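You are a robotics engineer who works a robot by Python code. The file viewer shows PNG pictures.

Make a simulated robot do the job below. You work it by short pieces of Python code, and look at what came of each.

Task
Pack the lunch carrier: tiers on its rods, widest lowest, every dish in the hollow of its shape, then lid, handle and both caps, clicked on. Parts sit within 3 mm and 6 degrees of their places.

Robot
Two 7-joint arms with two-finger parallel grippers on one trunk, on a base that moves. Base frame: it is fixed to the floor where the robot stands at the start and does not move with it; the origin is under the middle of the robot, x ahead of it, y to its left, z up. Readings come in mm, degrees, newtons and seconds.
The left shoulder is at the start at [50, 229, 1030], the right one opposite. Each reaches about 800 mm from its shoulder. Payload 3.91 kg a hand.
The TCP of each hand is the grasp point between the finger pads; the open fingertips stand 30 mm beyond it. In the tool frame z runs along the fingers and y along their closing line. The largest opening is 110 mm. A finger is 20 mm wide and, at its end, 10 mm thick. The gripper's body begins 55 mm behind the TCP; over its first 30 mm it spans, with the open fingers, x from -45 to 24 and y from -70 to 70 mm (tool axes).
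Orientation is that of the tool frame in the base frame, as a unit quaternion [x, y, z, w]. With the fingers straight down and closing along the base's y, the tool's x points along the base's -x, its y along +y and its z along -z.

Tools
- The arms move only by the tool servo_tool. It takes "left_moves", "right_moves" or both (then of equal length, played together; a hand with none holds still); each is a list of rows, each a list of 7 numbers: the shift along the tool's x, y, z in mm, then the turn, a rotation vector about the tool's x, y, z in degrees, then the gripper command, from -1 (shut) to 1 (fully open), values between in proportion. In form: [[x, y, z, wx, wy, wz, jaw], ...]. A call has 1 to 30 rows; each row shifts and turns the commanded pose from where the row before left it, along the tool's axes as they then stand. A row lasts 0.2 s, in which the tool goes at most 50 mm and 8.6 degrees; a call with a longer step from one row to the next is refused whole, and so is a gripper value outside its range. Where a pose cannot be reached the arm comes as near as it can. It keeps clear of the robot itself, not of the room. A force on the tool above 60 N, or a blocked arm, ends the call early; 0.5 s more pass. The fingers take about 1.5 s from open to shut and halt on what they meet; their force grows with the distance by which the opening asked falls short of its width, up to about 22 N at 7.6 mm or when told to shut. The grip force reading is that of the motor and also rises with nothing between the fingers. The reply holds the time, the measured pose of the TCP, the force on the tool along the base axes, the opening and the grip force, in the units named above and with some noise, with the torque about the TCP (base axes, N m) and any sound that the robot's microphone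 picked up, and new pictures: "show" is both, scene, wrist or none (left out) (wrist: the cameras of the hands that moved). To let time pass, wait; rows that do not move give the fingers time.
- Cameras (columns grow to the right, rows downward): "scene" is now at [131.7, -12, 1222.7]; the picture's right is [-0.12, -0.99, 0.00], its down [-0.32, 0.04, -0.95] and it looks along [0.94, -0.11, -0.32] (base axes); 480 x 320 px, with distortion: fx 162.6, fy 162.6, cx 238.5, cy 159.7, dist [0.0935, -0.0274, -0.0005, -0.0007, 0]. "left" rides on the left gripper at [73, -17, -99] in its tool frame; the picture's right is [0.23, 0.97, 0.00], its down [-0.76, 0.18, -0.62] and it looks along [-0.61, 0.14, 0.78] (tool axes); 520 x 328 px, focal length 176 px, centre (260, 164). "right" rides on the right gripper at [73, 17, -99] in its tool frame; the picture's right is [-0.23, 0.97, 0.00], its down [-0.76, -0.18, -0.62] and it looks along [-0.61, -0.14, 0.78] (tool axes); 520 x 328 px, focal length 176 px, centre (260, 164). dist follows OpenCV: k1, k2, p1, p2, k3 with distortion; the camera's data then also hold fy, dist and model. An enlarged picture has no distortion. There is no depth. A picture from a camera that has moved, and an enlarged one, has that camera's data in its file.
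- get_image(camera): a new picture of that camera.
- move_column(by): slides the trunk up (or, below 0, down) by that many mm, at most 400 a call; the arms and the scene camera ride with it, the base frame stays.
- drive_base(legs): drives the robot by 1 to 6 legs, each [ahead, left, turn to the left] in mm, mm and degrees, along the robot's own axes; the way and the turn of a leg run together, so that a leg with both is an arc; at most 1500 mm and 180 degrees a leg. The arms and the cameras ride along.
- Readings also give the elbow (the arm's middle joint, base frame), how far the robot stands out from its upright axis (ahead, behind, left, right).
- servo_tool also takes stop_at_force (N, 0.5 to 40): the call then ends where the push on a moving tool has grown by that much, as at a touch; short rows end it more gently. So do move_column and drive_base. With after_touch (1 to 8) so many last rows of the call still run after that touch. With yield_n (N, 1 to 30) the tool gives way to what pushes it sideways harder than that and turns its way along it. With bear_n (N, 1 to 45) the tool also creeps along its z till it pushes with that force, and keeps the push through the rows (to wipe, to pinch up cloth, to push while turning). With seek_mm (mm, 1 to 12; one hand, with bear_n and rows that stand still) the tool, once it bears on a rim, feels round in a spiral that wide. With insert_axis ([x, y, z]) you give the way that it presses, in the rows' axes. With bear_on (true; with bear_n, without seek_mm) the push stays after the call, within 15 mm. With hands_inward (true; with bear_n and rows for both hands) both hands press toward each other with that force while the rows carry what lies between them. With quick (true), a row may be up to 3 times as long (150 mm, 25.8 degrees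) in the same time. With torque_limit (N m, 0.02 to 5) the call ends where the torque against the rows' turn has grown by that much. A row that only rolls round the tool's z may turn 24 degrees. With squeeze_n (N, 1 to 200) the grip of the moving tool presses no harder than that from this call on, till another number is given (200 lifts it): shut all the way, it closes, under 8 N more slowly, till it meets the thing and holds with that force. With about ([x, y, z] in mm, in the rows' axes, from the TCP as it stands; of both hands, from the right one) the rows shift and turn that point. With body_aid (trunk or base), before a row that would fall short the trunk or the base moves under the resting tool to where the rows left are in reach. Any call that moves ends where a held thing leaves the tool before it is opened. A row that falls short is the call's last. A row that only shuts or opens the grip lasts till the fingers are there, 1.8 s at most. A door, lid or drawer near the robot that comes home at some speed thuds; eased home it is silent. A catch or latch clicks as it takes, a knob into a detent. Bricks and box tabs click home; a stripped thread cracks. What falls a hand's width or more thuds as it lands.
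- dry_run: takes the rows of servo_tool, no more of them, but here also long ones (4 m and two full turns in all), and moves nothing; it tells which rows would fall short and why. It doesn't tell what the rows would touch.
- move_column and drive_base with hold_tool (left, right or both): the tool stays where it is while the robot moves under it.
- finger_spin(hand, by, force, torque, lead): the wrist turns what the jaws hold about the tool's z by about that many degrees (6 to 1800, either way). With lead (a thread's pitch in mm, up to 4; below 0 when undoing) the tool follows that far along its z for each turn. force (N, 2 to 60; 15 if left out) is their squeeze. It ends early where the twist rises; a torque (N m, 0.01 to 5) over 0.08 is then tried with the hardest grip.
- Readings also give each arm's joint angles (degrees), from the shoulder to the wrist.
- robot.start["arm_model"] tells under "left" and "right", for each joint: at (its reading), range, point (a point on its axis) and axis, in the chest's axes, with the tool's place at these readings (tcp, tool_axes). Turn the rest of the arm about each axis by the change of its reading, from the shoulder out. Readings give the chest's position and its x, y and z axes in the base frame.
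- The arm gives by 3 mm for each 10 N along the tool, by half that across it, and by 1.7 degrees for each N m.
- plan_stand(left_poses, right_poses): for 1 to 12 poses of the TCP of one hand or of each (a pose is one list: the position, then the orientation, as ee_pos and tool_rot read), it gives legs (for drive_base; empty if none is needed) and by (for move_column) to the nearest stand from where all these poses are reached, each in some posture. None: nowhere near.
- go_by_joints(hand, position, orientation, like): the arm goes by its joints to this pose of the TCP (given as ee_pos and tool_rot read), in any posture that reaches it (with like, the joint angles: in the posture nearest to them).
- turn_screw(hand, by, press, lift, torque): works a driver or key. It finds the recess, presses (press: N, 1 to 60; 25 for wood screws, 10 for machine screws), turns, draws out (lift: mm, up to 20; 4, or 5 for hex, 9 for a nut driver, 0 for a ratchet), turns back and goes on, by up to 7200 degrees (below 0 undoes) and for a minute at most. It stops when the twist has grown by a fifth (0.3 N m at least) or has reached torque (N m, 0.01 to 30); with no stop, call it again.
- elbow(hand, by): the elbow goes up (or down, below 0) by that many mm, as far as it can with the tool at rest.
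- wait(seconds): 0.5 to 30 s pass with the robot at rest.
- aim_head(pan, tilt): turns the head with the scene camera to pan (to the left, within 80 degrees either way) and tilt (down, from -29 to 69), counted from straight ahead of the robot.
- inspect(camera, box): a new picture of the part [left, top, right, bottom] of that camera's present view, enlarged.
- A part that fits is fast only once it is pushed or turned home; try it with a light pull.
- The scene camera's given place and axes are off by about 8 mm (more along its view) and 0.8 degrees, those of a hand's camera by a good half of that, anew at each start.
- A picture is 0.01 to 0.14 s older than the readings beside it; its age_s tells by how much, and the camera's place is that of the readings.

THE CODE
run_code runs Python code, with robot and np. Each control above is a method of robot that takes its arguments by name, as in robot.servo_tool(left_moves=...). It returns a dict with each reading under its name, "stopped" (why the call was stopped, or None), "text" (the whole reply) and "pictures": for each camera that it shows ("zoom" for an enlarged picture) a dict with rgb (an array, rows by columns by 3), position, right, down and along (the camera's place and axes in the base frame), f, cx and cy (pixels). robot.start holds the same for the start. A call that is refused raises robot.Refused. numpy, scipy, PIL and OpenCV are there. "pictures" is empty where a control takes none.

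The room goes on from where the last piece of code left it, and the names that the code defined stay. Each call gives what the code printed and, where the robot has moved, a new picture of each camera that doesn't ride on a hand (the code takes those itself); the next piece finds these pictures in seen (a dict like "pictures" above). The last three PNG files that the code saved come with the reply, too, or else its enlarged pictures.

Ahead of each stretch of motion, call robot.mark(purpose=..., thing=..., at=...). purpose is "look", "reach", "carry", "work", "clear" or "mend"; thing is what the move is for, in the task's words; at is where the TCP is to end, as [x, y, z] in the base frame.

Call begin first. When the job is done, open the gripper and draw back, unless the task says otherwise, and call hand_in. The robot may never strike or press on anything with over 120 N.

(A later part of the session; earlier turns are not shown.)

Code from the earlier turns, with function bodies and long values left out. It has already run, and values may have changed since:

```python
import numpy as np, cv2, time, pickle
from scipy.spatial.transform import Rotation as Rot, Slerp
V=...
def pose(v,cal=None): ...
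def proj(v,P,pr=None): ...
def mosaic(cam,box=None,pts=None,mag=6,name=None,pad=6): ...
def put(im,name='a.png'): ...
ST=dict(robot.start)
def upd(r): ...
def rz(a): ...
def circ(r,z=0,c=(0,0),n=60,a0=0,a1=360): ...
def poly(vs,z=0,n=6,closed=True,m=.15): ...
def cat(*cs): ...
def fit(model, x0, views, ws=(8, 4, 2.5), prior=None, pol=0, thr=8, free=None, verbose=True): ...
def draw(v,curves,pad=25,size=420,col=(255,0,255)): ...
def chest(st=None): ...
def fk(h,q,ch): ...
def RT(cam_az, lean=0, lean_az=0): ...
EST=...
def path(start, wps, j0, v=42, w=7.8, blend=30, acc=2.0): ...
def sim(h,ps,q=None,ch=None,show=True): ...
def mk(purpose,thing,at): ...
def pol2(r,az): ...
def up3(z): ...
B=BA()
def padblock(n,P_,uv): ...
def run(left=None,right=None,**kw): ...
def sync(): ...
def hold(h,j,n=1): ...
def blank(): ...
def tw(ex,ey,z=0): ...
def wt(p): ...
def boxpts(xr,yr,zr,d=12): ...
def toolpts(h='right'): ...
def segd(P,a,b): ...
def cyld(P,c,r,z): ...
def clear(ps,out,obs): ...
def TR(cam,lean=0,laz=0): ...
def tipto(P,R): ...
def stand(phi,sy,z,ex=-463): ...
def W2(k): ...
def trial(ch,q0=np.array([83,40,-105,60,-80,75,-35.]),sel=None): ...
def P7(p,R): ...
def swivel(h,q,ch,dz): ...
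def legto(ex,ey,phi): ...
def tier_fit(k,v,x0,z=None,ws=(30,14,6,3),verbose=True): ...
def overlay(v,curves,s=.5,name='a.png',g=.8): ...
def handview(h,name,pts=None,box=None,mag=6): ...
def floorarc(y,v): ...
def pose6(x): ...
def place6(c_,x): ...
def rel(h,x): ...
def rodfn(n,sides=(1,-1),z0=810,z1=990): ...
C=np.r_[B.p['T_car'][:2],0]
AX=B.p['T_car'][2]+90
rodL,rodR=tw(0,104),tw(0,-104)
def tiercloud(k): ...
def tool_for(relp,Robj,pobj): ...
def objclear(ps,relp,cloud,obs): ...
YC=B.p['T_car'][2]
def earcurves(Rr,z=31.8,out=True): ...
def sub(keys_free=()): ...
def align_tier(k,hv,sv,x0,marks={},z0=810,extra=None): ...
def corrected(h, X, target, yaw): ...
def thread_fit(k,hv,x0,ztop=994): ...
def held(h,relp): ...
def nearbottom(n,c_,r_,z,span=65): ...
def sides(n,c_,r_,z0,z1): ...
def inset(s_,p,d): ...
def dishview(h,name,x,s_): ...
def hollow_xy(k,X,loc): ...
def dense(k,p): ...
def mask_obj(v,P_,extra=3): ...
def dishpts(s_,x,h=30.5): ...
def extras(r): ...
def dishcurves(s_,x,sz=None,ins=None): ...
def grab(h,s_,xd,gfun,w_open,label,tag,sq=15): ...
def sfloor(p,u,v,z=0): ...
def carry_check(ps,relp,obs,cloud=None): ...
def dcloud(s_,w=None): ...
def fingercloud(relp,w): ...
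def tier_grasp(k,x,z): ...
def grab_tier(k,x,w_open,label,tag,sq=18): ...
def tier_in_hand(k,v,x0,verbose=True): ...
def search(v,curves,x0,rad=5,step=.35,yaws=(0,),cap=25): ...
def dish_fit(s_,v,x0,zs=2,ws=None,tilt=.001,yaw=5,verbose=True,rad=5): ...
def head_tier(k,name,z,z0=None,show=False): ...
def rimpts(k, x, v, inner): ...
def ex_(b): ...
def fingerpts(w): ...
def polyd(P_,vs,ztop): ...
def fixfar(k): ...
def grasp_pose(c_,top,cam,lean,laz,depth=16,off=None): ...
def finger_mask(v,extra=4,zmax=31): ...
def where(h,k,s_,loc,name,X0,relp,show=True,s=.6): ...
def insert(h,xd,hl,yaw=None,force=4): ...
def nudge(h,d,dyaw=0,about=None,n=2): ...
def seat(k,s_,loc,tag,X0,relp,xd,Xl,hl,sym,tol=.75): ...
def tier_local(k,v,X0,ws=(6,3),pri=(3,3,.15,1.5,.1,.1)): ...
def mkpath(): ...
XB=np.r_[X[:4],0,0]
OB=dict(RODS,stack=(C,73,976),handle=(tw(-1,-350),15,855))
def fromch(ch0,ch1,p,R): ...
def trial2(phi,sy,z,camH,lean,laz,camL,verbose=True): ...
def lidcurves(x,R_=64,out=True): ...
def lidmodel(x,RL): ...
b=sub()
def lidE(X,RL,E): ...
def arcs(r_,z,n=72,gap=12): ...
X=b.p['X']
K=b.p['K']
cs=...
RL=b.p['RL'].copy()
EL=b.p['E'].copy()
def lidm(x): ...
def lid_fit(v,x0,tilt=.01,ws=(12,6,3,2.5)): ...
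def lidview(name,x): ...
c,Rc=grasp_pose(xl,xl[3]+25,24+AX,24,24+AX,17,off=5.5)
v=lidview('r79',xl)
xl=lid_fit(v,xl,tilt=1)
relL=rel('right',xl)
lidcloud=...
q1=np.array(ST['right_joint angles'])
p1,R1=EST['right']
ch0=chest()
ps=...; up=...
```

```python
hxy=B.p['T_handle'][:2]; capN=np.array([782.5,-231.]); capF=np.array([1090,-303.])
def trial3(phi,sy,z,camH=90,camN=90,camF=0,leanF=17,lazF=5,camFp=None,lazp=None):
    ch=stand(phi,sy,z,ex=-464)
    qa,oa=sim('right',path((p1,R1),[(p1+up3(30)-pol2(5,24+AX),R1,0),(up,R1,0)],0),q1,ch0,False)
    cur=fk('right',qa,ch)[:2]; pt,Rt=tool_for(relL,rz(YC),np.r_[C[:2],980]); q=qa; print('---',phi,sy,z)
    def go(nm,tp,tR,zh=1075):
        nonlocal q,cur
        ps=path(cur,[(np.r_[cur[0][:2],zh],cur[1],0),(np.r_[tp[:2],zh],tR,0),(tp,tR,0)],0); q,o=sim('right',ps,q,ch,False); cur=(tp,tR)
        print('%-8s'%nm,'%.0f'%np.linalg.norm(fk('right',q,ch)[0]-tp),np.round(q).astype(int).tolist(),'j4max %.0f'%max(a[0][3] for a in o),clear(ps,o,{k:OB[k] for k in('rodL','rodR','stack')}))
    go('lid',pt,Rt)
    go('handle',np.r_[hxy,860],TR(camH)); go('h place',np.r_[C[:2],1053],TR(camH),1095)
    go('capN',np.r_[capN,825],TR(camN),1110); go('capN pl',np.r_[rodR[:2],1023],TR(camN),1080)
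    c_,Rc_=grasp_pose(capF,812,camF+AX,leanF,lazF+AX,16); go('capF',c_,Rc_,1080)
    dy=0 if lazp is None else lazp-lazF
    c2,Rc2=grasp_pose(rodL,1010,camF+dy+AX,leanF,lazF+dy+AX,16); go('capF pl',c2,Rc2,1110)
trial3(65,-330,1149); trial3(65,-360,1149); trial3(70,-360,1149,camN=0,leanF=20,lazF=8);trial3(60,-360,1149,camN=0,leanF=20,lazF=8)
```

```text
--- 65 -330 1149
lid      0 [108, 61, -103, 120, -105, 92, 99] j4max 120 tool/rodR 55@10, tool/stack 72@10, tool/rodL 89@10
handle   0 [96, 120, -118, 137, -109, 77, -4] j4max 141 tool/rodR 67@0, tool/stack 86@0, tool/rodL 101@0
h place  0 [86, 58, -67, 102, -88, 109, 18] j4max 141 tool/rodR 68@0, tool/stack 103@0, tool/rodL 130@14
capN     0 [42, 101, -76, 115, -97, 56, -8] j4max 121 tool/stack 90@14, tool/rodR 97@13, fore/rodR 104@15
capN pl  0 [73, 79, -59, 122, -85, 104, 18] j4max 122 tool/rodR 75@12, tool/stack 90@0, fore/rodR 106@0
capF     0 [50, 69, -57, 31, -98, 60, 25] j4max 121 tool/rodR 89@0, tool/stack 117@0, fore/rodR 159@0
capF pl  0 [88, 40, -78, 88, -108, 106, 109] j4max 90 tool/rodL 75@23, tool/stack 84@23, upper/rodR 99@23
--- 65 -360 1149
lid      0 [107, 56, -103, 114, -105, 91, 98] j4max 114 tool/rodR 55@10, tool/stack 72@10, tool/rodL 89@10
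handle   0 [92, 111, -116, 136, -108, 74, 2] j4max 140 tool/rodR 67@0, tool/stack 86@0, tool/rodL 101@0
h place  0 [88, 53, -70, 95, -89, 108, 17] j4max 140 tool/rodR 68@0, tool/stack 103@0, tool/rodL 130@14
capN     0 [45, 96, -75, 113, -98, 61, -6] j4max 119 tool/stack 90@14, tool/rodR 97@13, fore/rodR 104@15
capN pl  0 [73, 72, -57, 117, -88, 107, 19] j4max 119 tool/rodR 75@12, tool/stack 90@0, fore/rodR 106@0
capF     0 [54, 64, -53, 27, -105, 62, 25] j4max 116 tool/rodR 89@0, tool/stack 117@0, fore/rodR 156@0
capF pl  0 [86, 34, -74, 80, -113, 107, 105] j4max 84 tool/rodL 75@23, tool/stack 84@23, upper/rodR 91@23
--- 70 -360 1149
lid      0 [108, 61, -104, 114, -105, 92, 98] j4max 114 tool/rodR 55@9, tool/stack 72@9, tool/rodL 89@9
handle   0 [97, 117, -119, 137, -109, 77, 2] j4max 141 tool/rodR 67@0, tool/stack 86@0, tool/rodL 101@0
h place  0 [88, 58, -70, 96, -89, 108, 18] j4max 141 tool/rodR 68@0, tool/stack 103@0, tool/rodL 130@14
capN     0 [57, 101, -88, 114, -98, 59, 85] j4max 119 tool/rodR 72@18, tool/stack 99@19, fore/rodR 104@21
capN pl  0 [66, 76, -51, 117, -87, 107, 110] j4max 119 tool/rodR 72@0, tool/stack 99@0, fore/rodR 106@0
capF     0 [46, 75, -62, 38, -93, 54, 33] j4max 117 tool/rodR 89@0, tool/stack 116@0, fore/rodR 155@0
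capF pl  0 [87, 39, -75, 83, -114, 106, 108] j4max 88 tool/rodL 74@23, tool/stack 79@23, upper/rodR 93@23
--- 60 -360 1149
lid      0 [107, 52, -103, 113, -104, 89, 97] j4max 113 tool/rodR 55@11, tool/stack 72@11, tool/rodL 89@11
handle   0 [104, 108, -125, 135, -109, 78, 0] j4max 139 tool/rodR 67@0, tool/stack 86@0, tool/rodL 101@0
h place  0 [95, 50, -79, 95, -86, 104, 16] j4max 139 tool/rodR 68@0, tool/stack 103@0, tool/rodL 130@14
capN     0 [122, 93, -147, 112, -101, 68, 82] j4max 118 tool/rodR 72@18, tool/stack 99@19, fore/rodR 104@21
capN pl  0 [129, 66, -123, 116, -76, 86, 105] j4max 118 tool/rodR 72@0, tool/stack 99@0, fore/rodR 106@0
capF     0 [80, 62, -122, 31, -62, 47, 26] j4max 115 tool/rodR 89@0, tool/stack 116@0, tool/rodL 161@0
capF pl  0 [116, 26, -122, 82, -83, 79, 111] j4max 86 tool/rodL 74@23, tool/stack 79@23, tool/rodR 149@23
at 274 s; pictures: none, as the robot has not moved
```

```python
pt,Rt=tool_for(relL,rz(YC),np.r_[C[:2],981]); mk('carry','lid',pt)
p1,R1=EST['right']; up=np.r_[(p1-pol2(80,24+AX))[:2],1060]
ps=path((p1,R1),[(p1+up3(30)-pol2(6,24+AX),R1,0),(up,R1,0)],0)
if carry_check(ps,relL,OB):
    r=run(right=ps)
    v=lidview('r80',held('right',relL)); xl=lid_fit(v,held('right',relL),tilt=3); relL2=rel('right',xl); print(relL2[0],np.degrees(Rot.from_matrix(relL2[1]@relL[1].T).as_rotvec()))
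    overlay(v,lidm(xl),s=.5)
    if np.linalg.norm(relL2[0]-relL[0])<4:
        ch=stand(65,-360,1149,ex=-464); cey=wt(ch[0])[1]; leg=legto(-464,cey,65); print(cey,leg)
        r=upd(robot.drive_base(legs=[leg])); sync(); print(r['stopped'],r['robot x, y, heading'],wt(np.r_[r['robot x, y, heading'][:2],0]),EST['right'][0],wt(EST['right'][0]),r['chest position'])
```

```text
sim right 8 rows err 0.0 margin 23 [ 110.   72. -101.   71. -101.   80.   37.] elbow [ 782.  -95. 1183.]
upper/stack 54@0, fore/stack 56@0, upper/rodL 71@0 | j2 [49, 55, 61, 65, 68, 70, 71, 71]
 dry: every row is in reach
right t=275.8 p=[1061.8, 143.5, 1060.3] F=[-0.1, 0.6, -0.4] M=[0.0, 0.0, 0.01] w=22.8 g=21.9 q=[107, 72, -97, 70, -102, 81, 37]
   tcp [1061.7  141.9 1059.6] off [ 1.4  0.9 -0.4] [ 0.11  0.14 -0.1 ]
fit [1066.07, 143.16, -100.17, 1023.22, 0.12, 0.13] n [104] / 130 med 0.12
[-10.8   -0.1   35.07] [ 0.02 -0.01 -0.02]
-308.53580741321235 [-266.26815417305477, -137.03121362383223, 2.828717588879691]
None [227.7, -197.7, 55.5] [-463.49 -304.25    0.  ] [1012.76 -106.76 1058.25] [ 293.57  -77.42 1058.25] [229.6, -195.5, 1148.3]
at 278 s; pictures: scene, a.png
```

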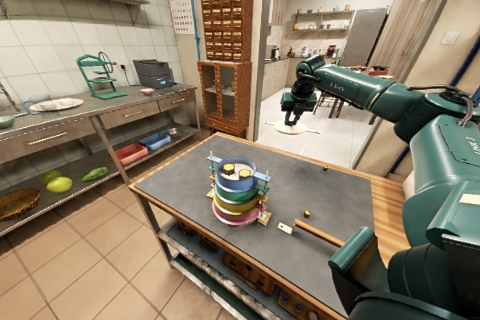

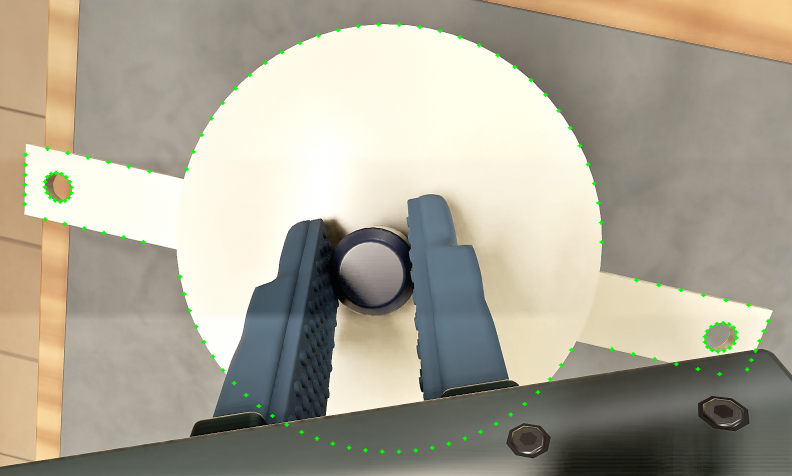

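```python
relL=relL2
v=mosaic('scene',pts=np.vstack([circ(125,z,C[:2])[0] for z in(787,1010)]),name='s23',mag=6); put(cv2.resize(v['img'],None,fx=1.3,fy=1.3,interpolation=cv2.INTER_CUBIC),'a.png')
v=mosaic('scene',pts=np.vstack([tw(a,b_,z) for a in(-30,110) for b_ in(-410,-160) for z in(787,860)]),name='s24',mag=6); put(cv2.resize(v['img'],None,fx=1.3,fy=1.3,interpolation=cv2.INTER_CUBIC),'b.png')
v=mosaic('scene',pts=np.vstack([circ(30,z,capF)[0] for z in(780,825)]),name='s25',mag=6); put(cv2.resize(v['img'],None,fx=3,fy=3,interpolation=cv2.INTER_CUBIC),'c.png')
```

```text
at 278 s; pictures: a.png, b.png, c.png
```

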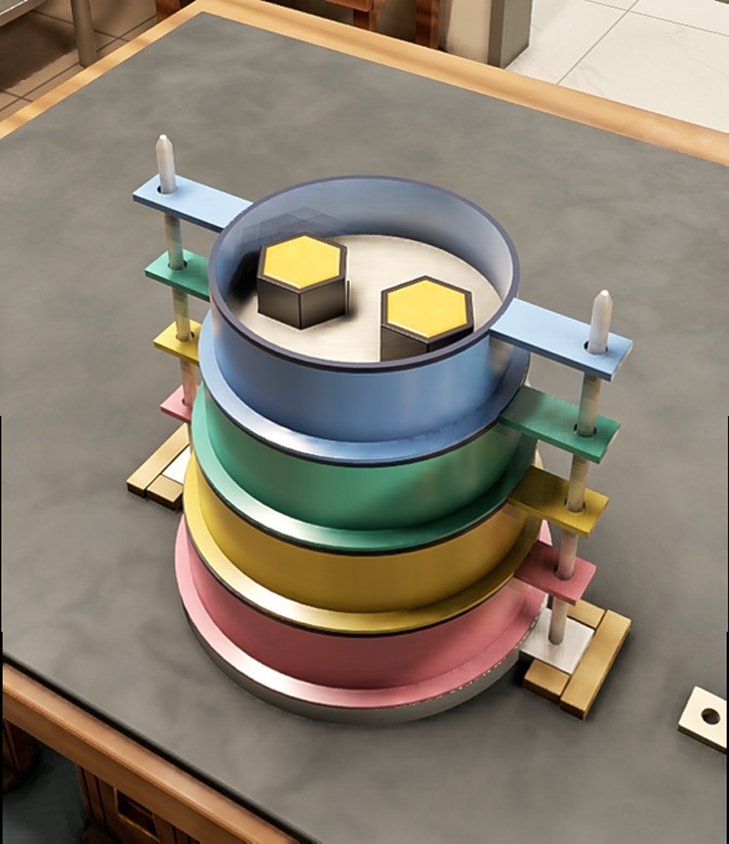

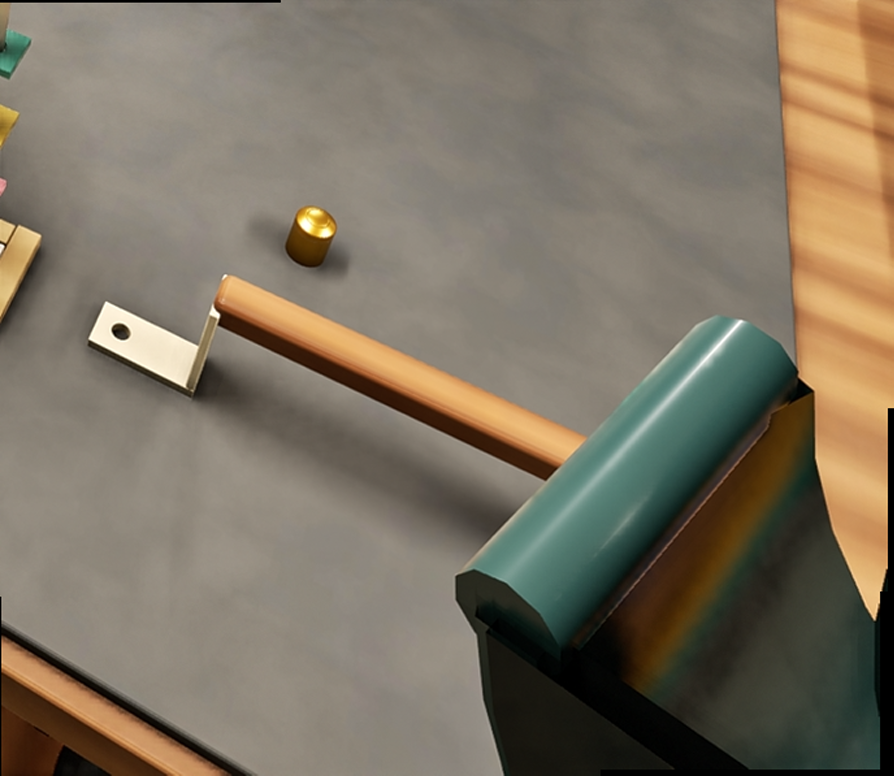

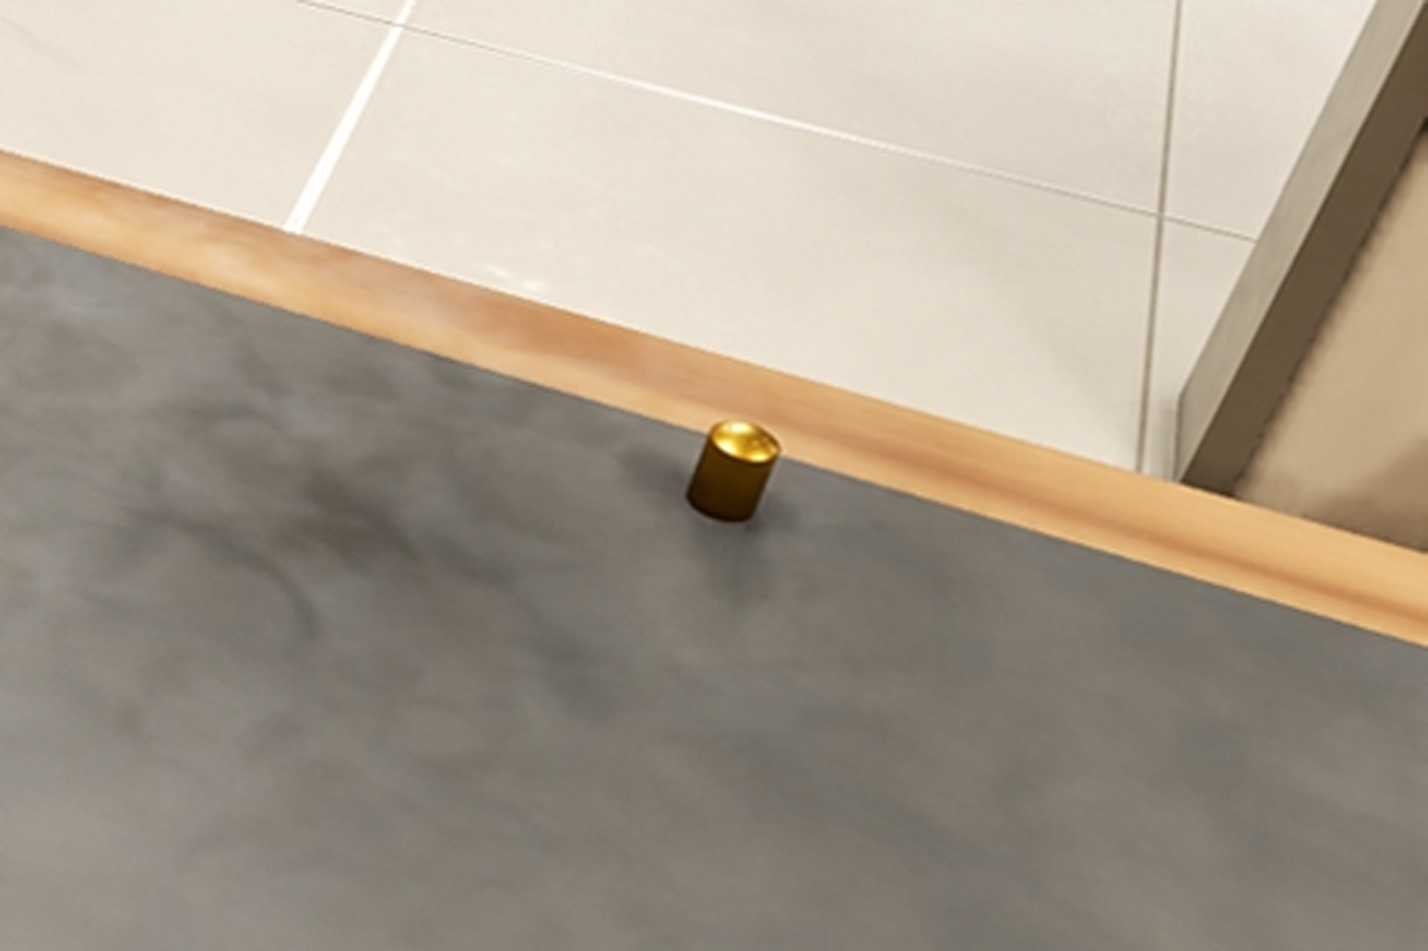

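```python
pt,Rt=tool_for(relL,rz(YC),np.r_[C[:2],1013.5])
ps=path(EST['right'],[(pt+up3(16)+pol2(25,AX-10),Rt,0),(pt,Rt,0)],0)
print(objclear(ps,relL,lidcloud,OB))
def align_held(model,hv,sv,x0,z0=982,ztop=992):
    b=sub(); b.add('X',x0,sig=[10,10,5,10,1,1])
    for n in(hv,sv):
        V[n].pop('adj',None); b.edge(n,['X'],model(n),thr=15,name='part')
    b.edge(sv,['T_car','half','rr'],rodfn(sv,z0=z0,z1=ztop),thr=10,name='rod')
    return b
if carry_check(ps,relL,OB):
    r=run(right=ps)
    xl=held('right',relL); v=lidview('r81',xl); xl=lid_fit(v,xl,tilt=2)
    tips=[(np.array([np.r_[rodL[:2],1003],np.r_[rodR[:2],1003]]),)]
    XBw=np.r_[XB[:3],XB[3]+31.8,0,0]
    overlay(v,lidm(xl)+[lidE(XBw,RL,EL)],s=.7)
    v=mosaic('scene',pts=np.vstack([circ(125,z,C[:2])[0] for z in(900,1030)]),name='s26',mag=6); overlay(v,[lidE(xl,RL,EL),rodfn('s26',z0=980,z1=995)(B.p['T_car'],B.p['half'],B.p['rr'])],s=1.6,name='b.png')
```

```text
[161, 131, 96, 65, 43, 42, 43, 32, 13, 9]
 sim right 10 rows err 0.0 margin 18 [ 107.   57.  -97.  115. -102.   97.   96.] elbow [ 752. -283. 1201.]
tool/rodR 85@9, tool/stack 106@9, tool/rodL 118@9 | j2 [71, 72, 73, 72, 70, 68, 65, 61, 58, 57]
 dry: every row is in reach
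right t=280.5 p=[731.4, 17.6, 1052.2] F=[0.0, -0.8, -1.2] M=[-0.02, 0.03, 0.02] w=22.8 g=21.9 q=[107, 57, -96, 115, -102, 97, 96]
   tcp [ 730.6   17.6 1051.5] off [-2.3 -2.   1.6] [-0.02  0.    0.25]
fit [734.96, 18.81, -99.79, 1015.1, 0.0, 0.07] n [104] / 130 med 0.13
at 281 s; pictures: scene, a.png, b.png
```

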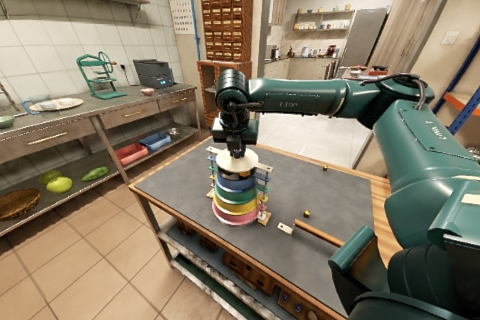

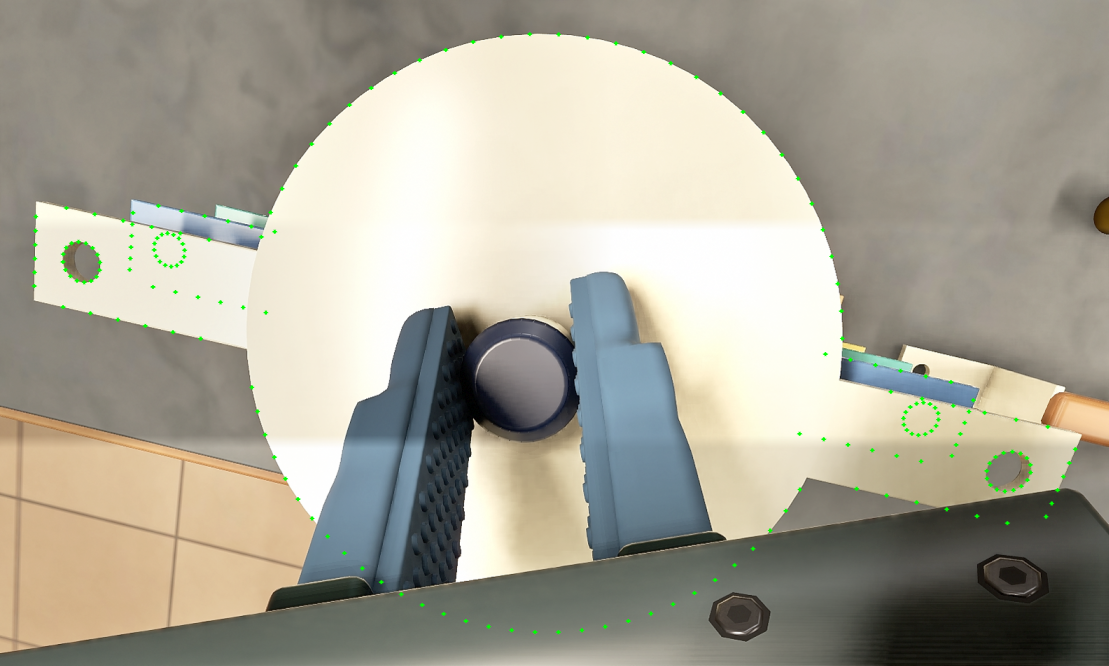

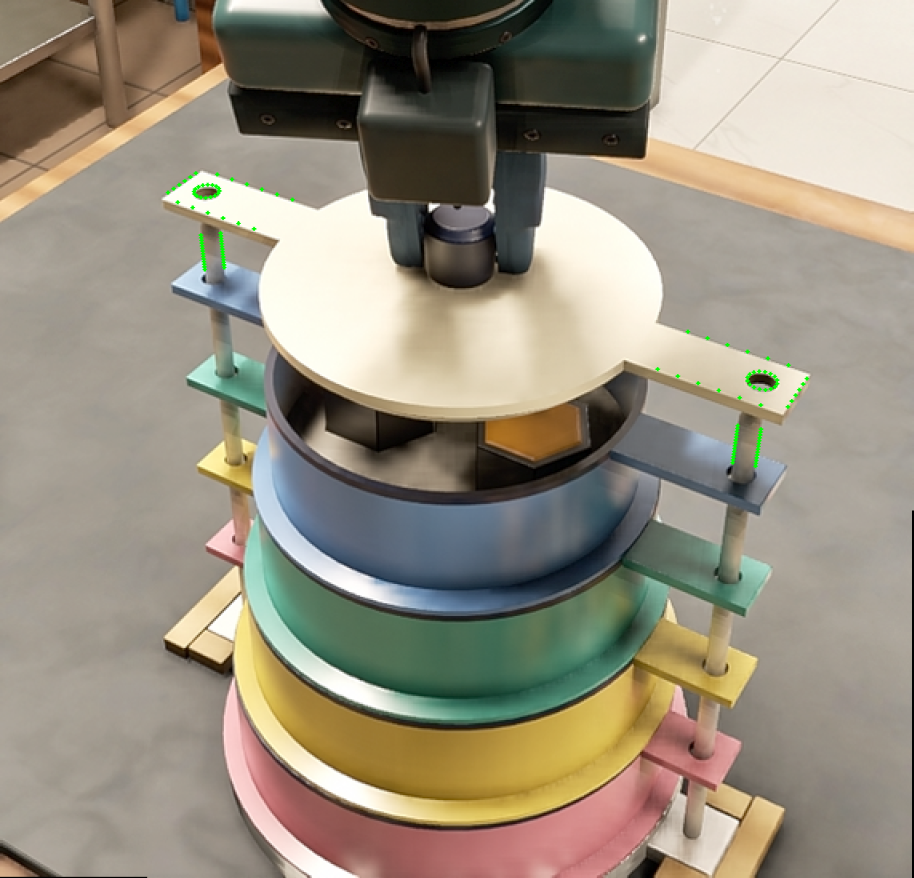

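```python
XBw=np.r_[XB[:3],XB[3]+31.8,0,0]
def align_lid(hv,sv,x0,z1=992):
    b=sub(); b.add('X',x0,sig=[10,10,5,10,1,1]); b.add('XB',XBw,sig=[.7,.7,.3,.7,.05,.05])
    for n in(hv,sv): V[n].pop('adj',None)
    b.edge(hv,['X'],lambda X:cat(*[c_[:2] for c_ in lidm(X)]),thr=15,name='lid')
    b.edge(sv,['X'],lambda X:place6(cat(circ(EL[0],0,(104.1,0),16),circ(EL[0],0,(-104.1,0),16)),X),thr=15,name='lidholes')
    # blue ears: far long edges and the bits of the ends that show
    far=lambda X:place6(cat(*[poly([(s*85,11),(s*114,11)],0,n=8,closed=False) for s in(1,-1)],*[poly([(s*115.1,10),(s*115.1,6)],0,n=4,closed=False) for s in(1,-1)]),X)
    b.edge(hv,['XB'],far,thr=15,name='blue')
    b.edge(sv,['XB'],lambda X:place6(cat(*[poly([(s*115.1,-10),(s*115.1,10)],0,n=6,closed=False) for s in(1,)],poly([(75,11),(96,11)],0,n=6,closed=False),poly([(-75,11),(-96,11)],0,n=6,closed=False)),X),thr=15,name='blue')
    b.edge(sv,['T_car','half','rr'],rodfn(sv,z0=810,z1=z1),thr=10,name='rod')
    for w_ in(8,4,2.5): b.refresh(w_); b.solve(3,cs=max(1,w_/4))
    b.show(['X','v_']); b.resid(); print('offset to rods',b.p['X'][:3]-B.p['T_car'])
    for n in(hv,sv): V[n]['adj']=b.p['v_'+n].copy()
    return b,far
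b,far=align_lid('r81','s26',xl)
overlay(V['r81'],lidm(b.p['X'])+[far(b.p['XB'])],s=.7)
overlay(V['s26'],[lidE(b.p['X'],RL,EL),lidE(b.p['XB'],RL,EL),rodfn('s26',z0=810,z1=995)(B.p['T_car'],B.p['half'],B.p['rr'])],s=1.6,name='b.png')
```

```text
X [734.75, 18.76, -99.79, 1014.39, -0.01, 0.11] +- [0.48, 0.24, 0.04, 0.56, 0.06, 0.15]
XB [737.33, 21.32, -99.76, 975.66, 0.01, -0.0] +- [0.48, 0.23, 0.05, 0.55, 0.05, 0.05]
v_r81 [-0.22, -0.04, -0.72, -0.01, 0.0, -0.0] +- [0.49, 0.27, 0.56, 0.04, 0.04, 0.04]
v_s26 [0.01, -0.09, 0.08, 0.01, 0.01, 0.01] +- [0.58, 0.48, 0.7, 0.05, 0.05, 0.05]
{'r81:lid': (104, 0.13), 's26:lidholes': (32, 0.29), 'r81:blue': (24, 0.18), 's26:blue': (11, 0.16), 's26:rod': (44, 0.24)}
offset to rods [-2.51 -2.05  0.28]
at 281 s; pictures: a.png, b.png
```

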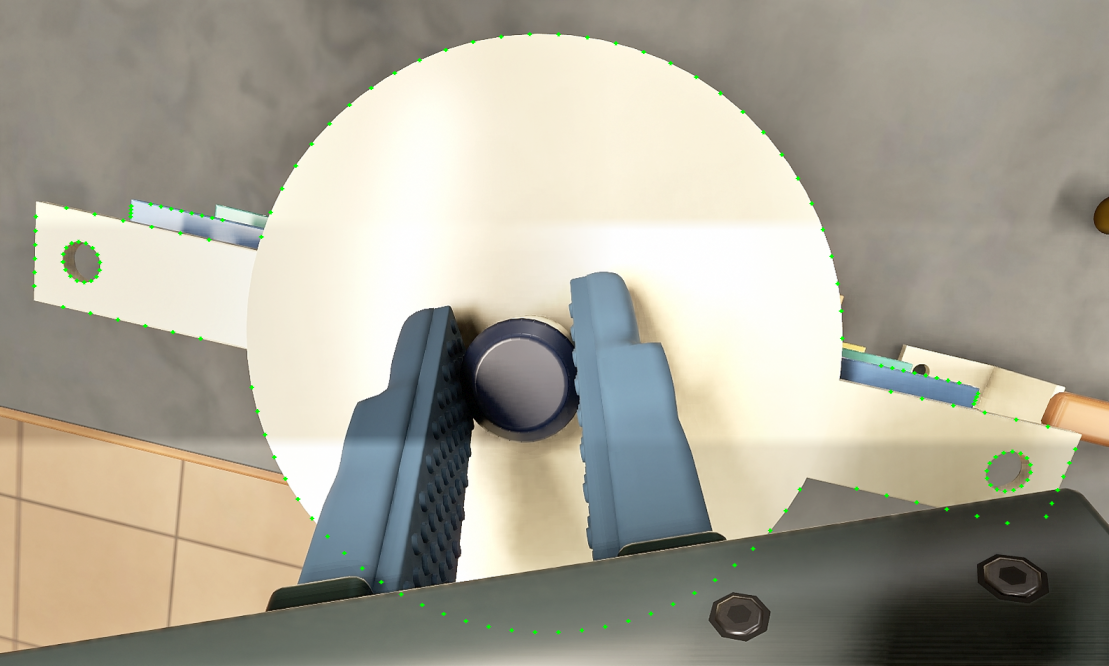

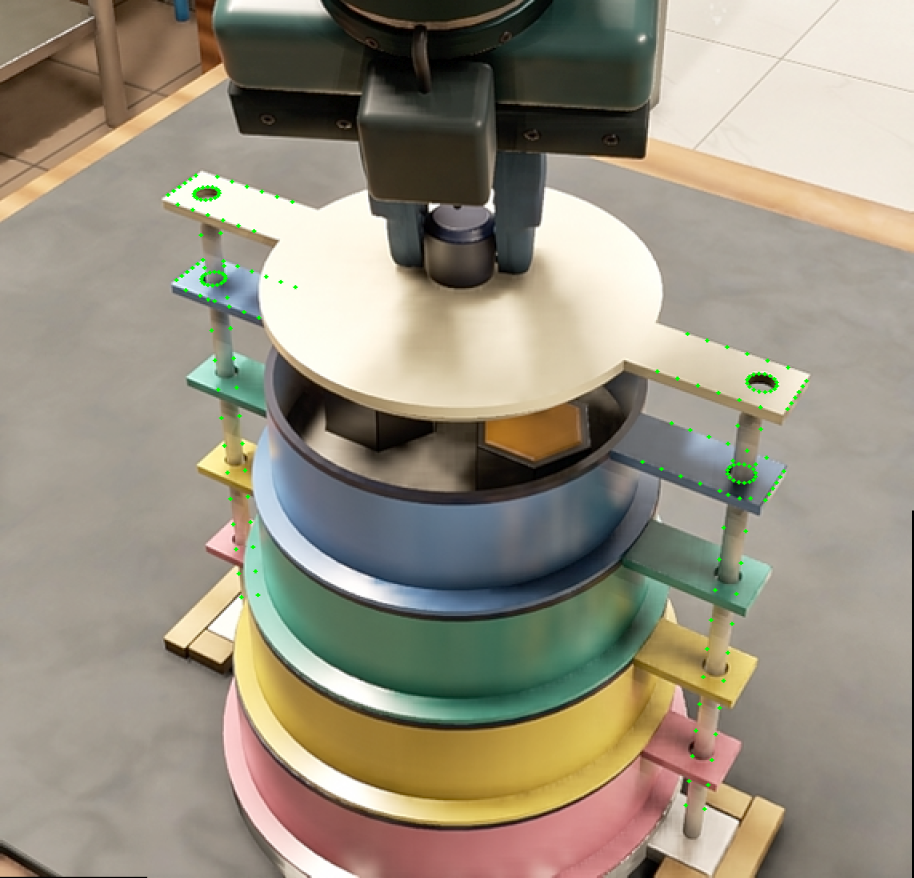

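```python
X=b.p['X']; p,R=EST['right']; d=np.array([2.5,2.3,0])
mk('carry','lid',p+d+up3(981-X[3]))
r=run(right=[(p+d+up3(z-X[3]),R,0) for z in(1011.5,1008,1003,998,993,988,984,981,978.5,977)],stop_at_force=5)
xl=held('right',relL); v=lidview('r82',xl); xl=lid_fit(v,xl,tilt=2); print('rel',rel('right',xl)[0])
v=mosaic('scene',pts=np.vstack([circ(125,z,C[:2])[0] for z in(900,1030)]),name='s27',mag=6); overlay(v,[],s=1.6,name='b.png'); overlay(V['r82'],lidm(xl),s=.7)
```

```text
STOPPED: stopped in row 10 (right hand): the force on the tool changed by as much as was asked; the comm
right t=283.2 p=[733.9, 22.0, 1015.9] F=[0.0, -0.1, 0.8] M=[0.08, 0.03, -0.04] w=22.8 g=22.1 q=[103, 58, -98, 116, -106, 93, 98]
   tcp [ 733.6   19.9 1016.2] off [0.5 0.  2.1] [ 0.   -0.04 -0.2 ]
fit [737.98, 21.11, -100.1, 979.8, 0.01, 0.15] n [89] / 130 med 0.14
rel [-10.83  -0.1   35.08]
at 283 s; pictures: scene, b.png, a.png
```

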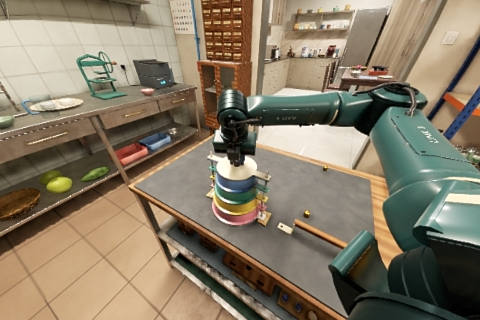

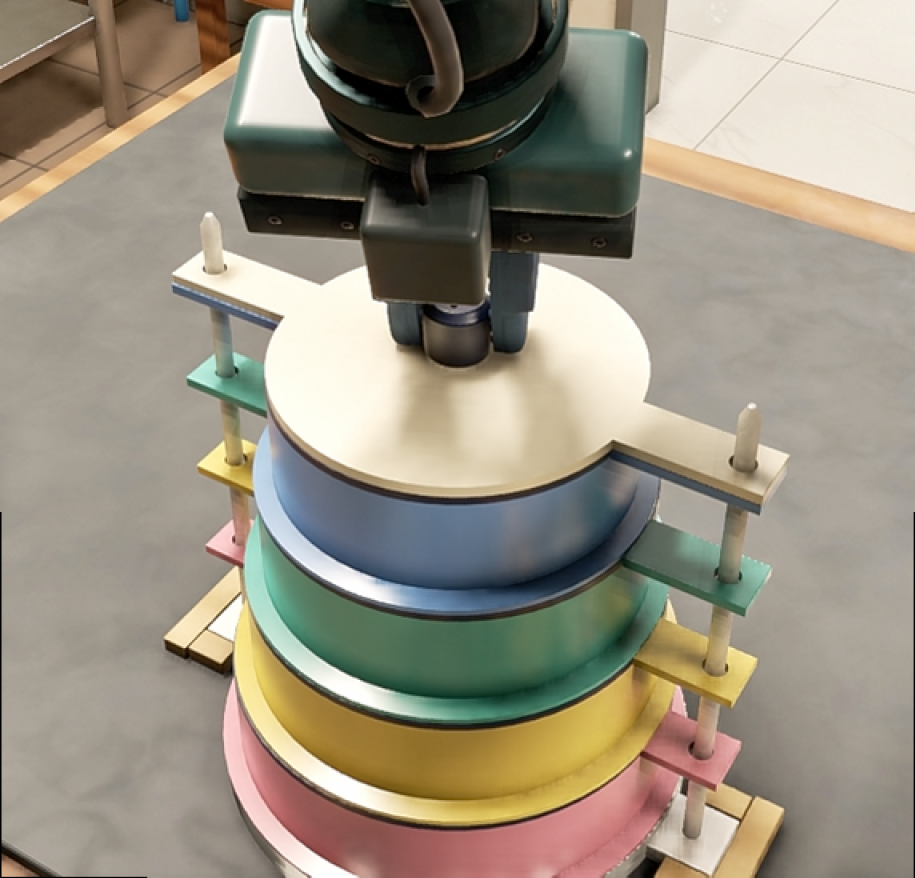

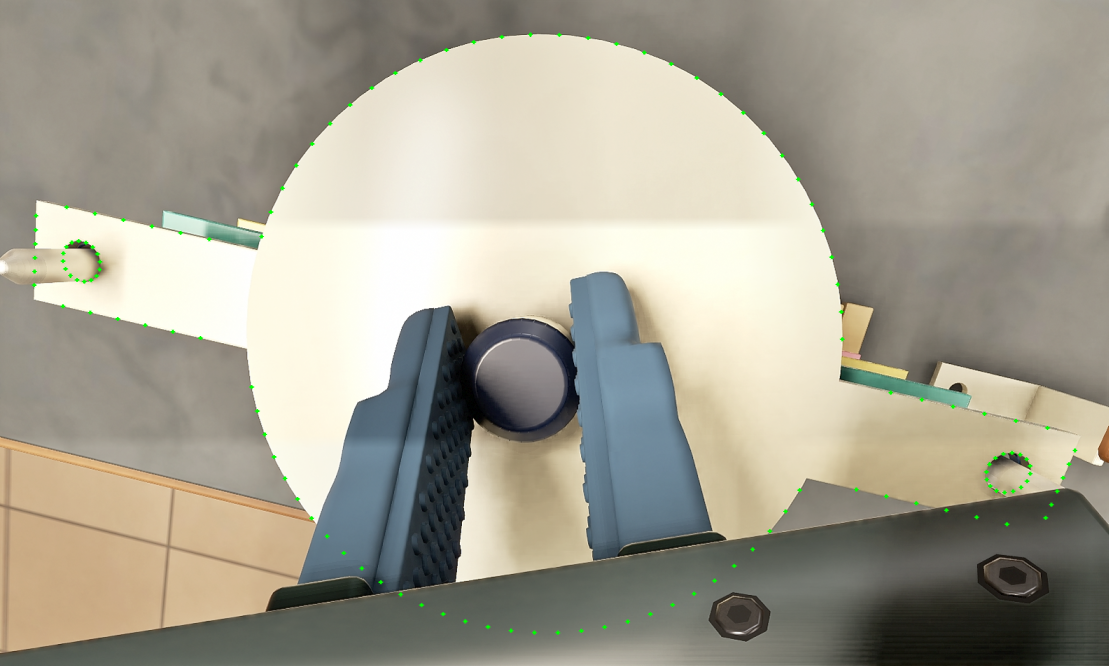

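```python
XLid=xl.copy()
xh=np.r_[B.p['T_handle'],792.4,0,0]
def inview(n,P_):
    u=proj(V[n],P_); H_,W_=V[n]['img'].shape[:2]; p_,R_=pose(V[n]); return ((u[:,0]>0)&(u[:,0]<W_)&(u[:,1]>0)&(u[:,1]<H_)&((P_-p_)@R_[:,2]>0))
Pq=place6((np.array([[104,0,0],[-104,0,0],[60,0,55],[-60,0,55.]]),np.zeros((4,3))),xh)[0]
for n in V:
    k=inview(n,Pq)
    if k.sum()>=3: print(n,k.astype(int),np.round(wt(pose(V[n])[0])),V[n]['img'].shape)
def hcurves(x,u=70,h=55):
    return [place6(cat(circ(4.4,0,(104.1,0),16),circ(4.4,0,(-104.1,0),16),*[poly([(s*u,-11*s),(s*115.1,-11*s),(s*115.1,11*s),(s*u,11*s)],0,n=6,closed=False) for s in(1,-1)]),x),place6(poly([(-u,0),(u,0)],h,n=20,closed=False),x)]
put(draw(V['s21'],hcurves(xh),size=900,col=(0,255,0)),'a.png'); put(draw(V['s24'],hcurves(xh),size=900,col=(0,255,0)),'b.png')
```

```text
s0 [1 1 1 1] [-610. -135. 1150.] (611, 1581, 3)
r0 [1 1 1 1] [-383. -152. 1217.] (451, 1861, 3)
s1 [1 1 1 1] [-349.   -4. 1269.] (771, 1649, 3)
r1 [1 1 1 1] [-130.  -64. 1337.] (1201, 2041, 3)
z2 [0 1 1 1] [-578. -133. 1216.] (320, 480, 3)
z5 [1 1 1 1] [-578. -133. 1216.] (320, 480, 3)
s2 [1 0 1 1] [-348.   -4. 1269.] (446, 1369, 3)
tmp [1 1 1 1] [  28.   -9. 1140.] (328, 520, 3)
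s14 [0 1 1 1] [-340.  358. 1302.] (545, 721, 3)
s21 [1 1 1 1] [-332. -172. 1302.] (1079, 1892, 3)
s24 [1 1 1 1] [-359. -217. 1302.] (597, 688, 3)
at 283 s; pictures: a.png, b.png
```

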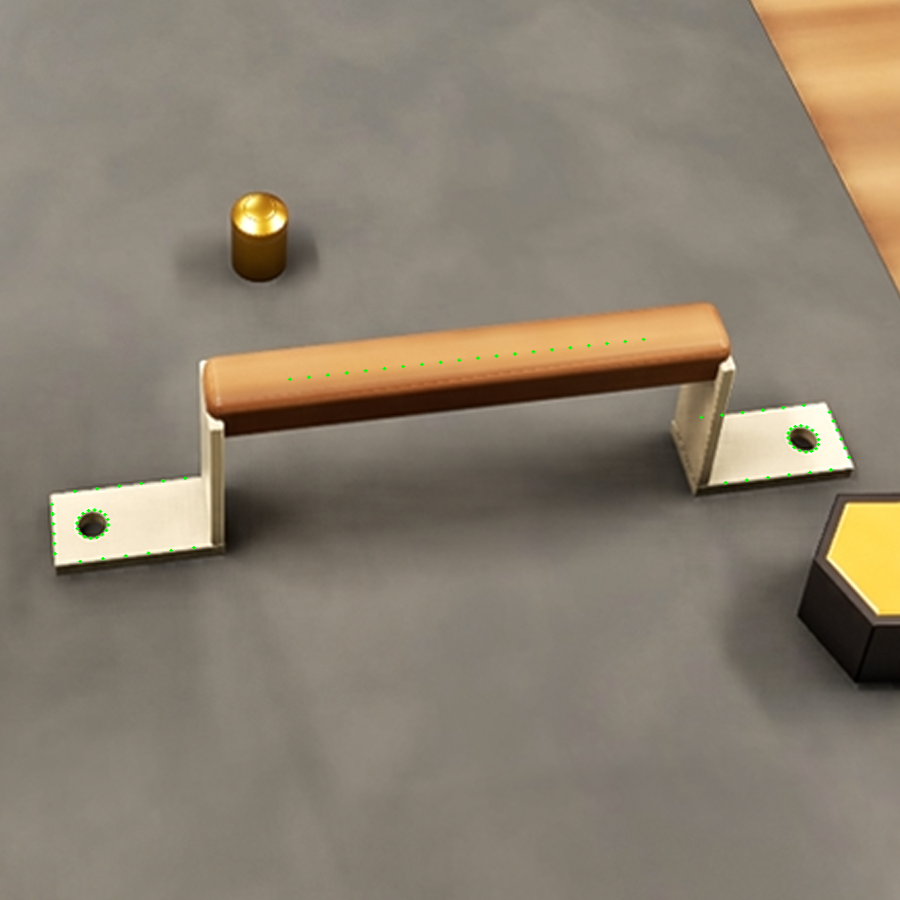

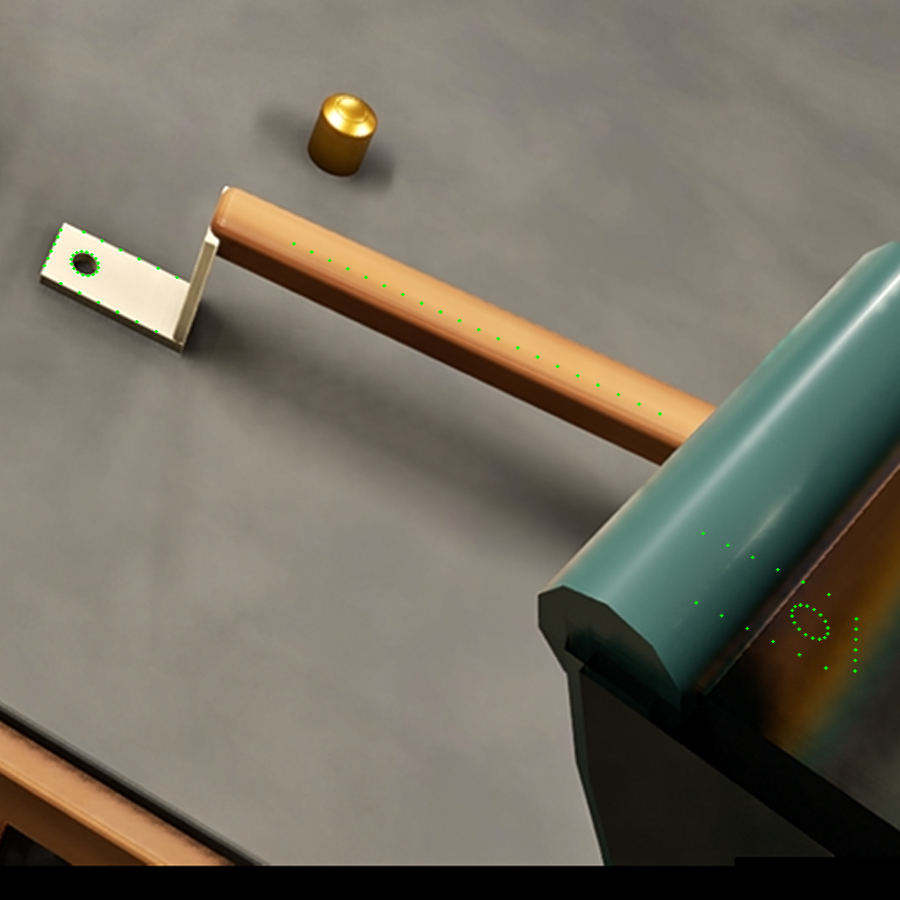

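```python
OB['stack']=(np.r_[C[:2],0],73,981); OB['knob']=(np.r_[C[:2],0],13,1005); OB.pop('handle',None)
p,R=EST['right']; mk('clear','lid',p+up3(50))
r=run(right=hold('right',38))
p,R=EST['right']
g,Rg=np.r_[xh[:2],792.4+57+10],RT(xh[2]+180); mk('reach','handle',g)
ps=path((p,R),[(p+up3(56)-pol2(8,24+AX),R,38),(tw(22,-150,1066),TR(65,6,24),42),(g+up3(110),Rg,42),(g+up3(42),Rg,42)],38)
print([round(float((a[0]+30*a[1][:,2])[2])) for a in ps],[np.round(wt(a[0])[:2]).tolist() for a in ps])
ok=carry_check(ps,None,OB); print([int(a[0][3]) for a in sim('right',ps)[1]])
```

```text
right t=283.7 p=[735.5, 21.2, 1016.3] F=[0.3, 0.3, -0.1] M=[-0.01, -0.02, -0.01] w=37.9 g=0.0 q=[103, 58, -98, 115, -106, 93, 98]
   tcp [ 736.3   20.7 1015.2] off [ 2.7  0.8 -1. ] [ 0.13 -0.02  0.16]
[1002, 1032, 1043, 1041, 1040, 1039, 1038, 1035, 1020, 997, 974, 950, 919, 885, 871] [[-3.0, -1.0], [-6.0, -5.0], [-4.0, -22.0], [1.0, -46.0], [6.0, -70.0], [11.0, -95.0], [16.0, -119.0], [20.0, -143.0], [18.0, -172.0], [13.0, -204.0], [7.0, -236.0], [2.0, -267.0], [-1.0, -283.0], [-1.0, -283.0], [-1.0, -283.0]]
 sim right 15 rows err 0.0 margin 3 [ 100.  117. -112.  139. -103.   86.   -0.] elbow [ 610. -547. 1119.]
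tool/rodR 65@0, tool/knob 73@0, tool/stack 79@0 | j2 [57, 57, 60, 65, 70, 75, 79, 83, 89, 97, 105, 113, 117, 117, 117]
 dry: every row is in reach
 sim right 15 rows err 0.0 margin 3 [ 100.  117. -112.  139. -103.   86.   -0.] elbow [ 610. -547. 1119.]
[115, 114, 116, 118, 120, 122, 122, 123, 127, 132, 136, 139, 140, 140, 139]
at 284 s; pictures: scene
```

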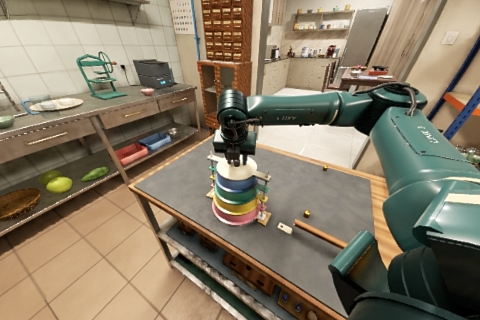

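```python
r=run(right=ps)
Pq=place6((np.array([(a,b_,z) for a in(-118,118) for b_ in(-25,25) for z in(0,)]+[(a,b_,57) for a in(-76,76) for b_ in(-15,15)],float),np.zeros((8,3))),xh)[0]
v=handview('right','r83',box=[150,0,400,225]); overlay(v,hcurves(xh,h=57),s=.6)
```

```text
right t=287.1 p=[682.8, -256.3, 903.5] F=[-0.1, -0.3, -0.9] M=[-0.01, -0.01, -0.02] w=41.9 g=0.0 q=[100, 117, -111, 140, -102, 86, 1]
   tcp [ 683.1 -255.9  902. ] off [-3.8  2.   0.6] [-0.06 -0.07 -0.27]
at 287 s; pictures: scene, a.png
```

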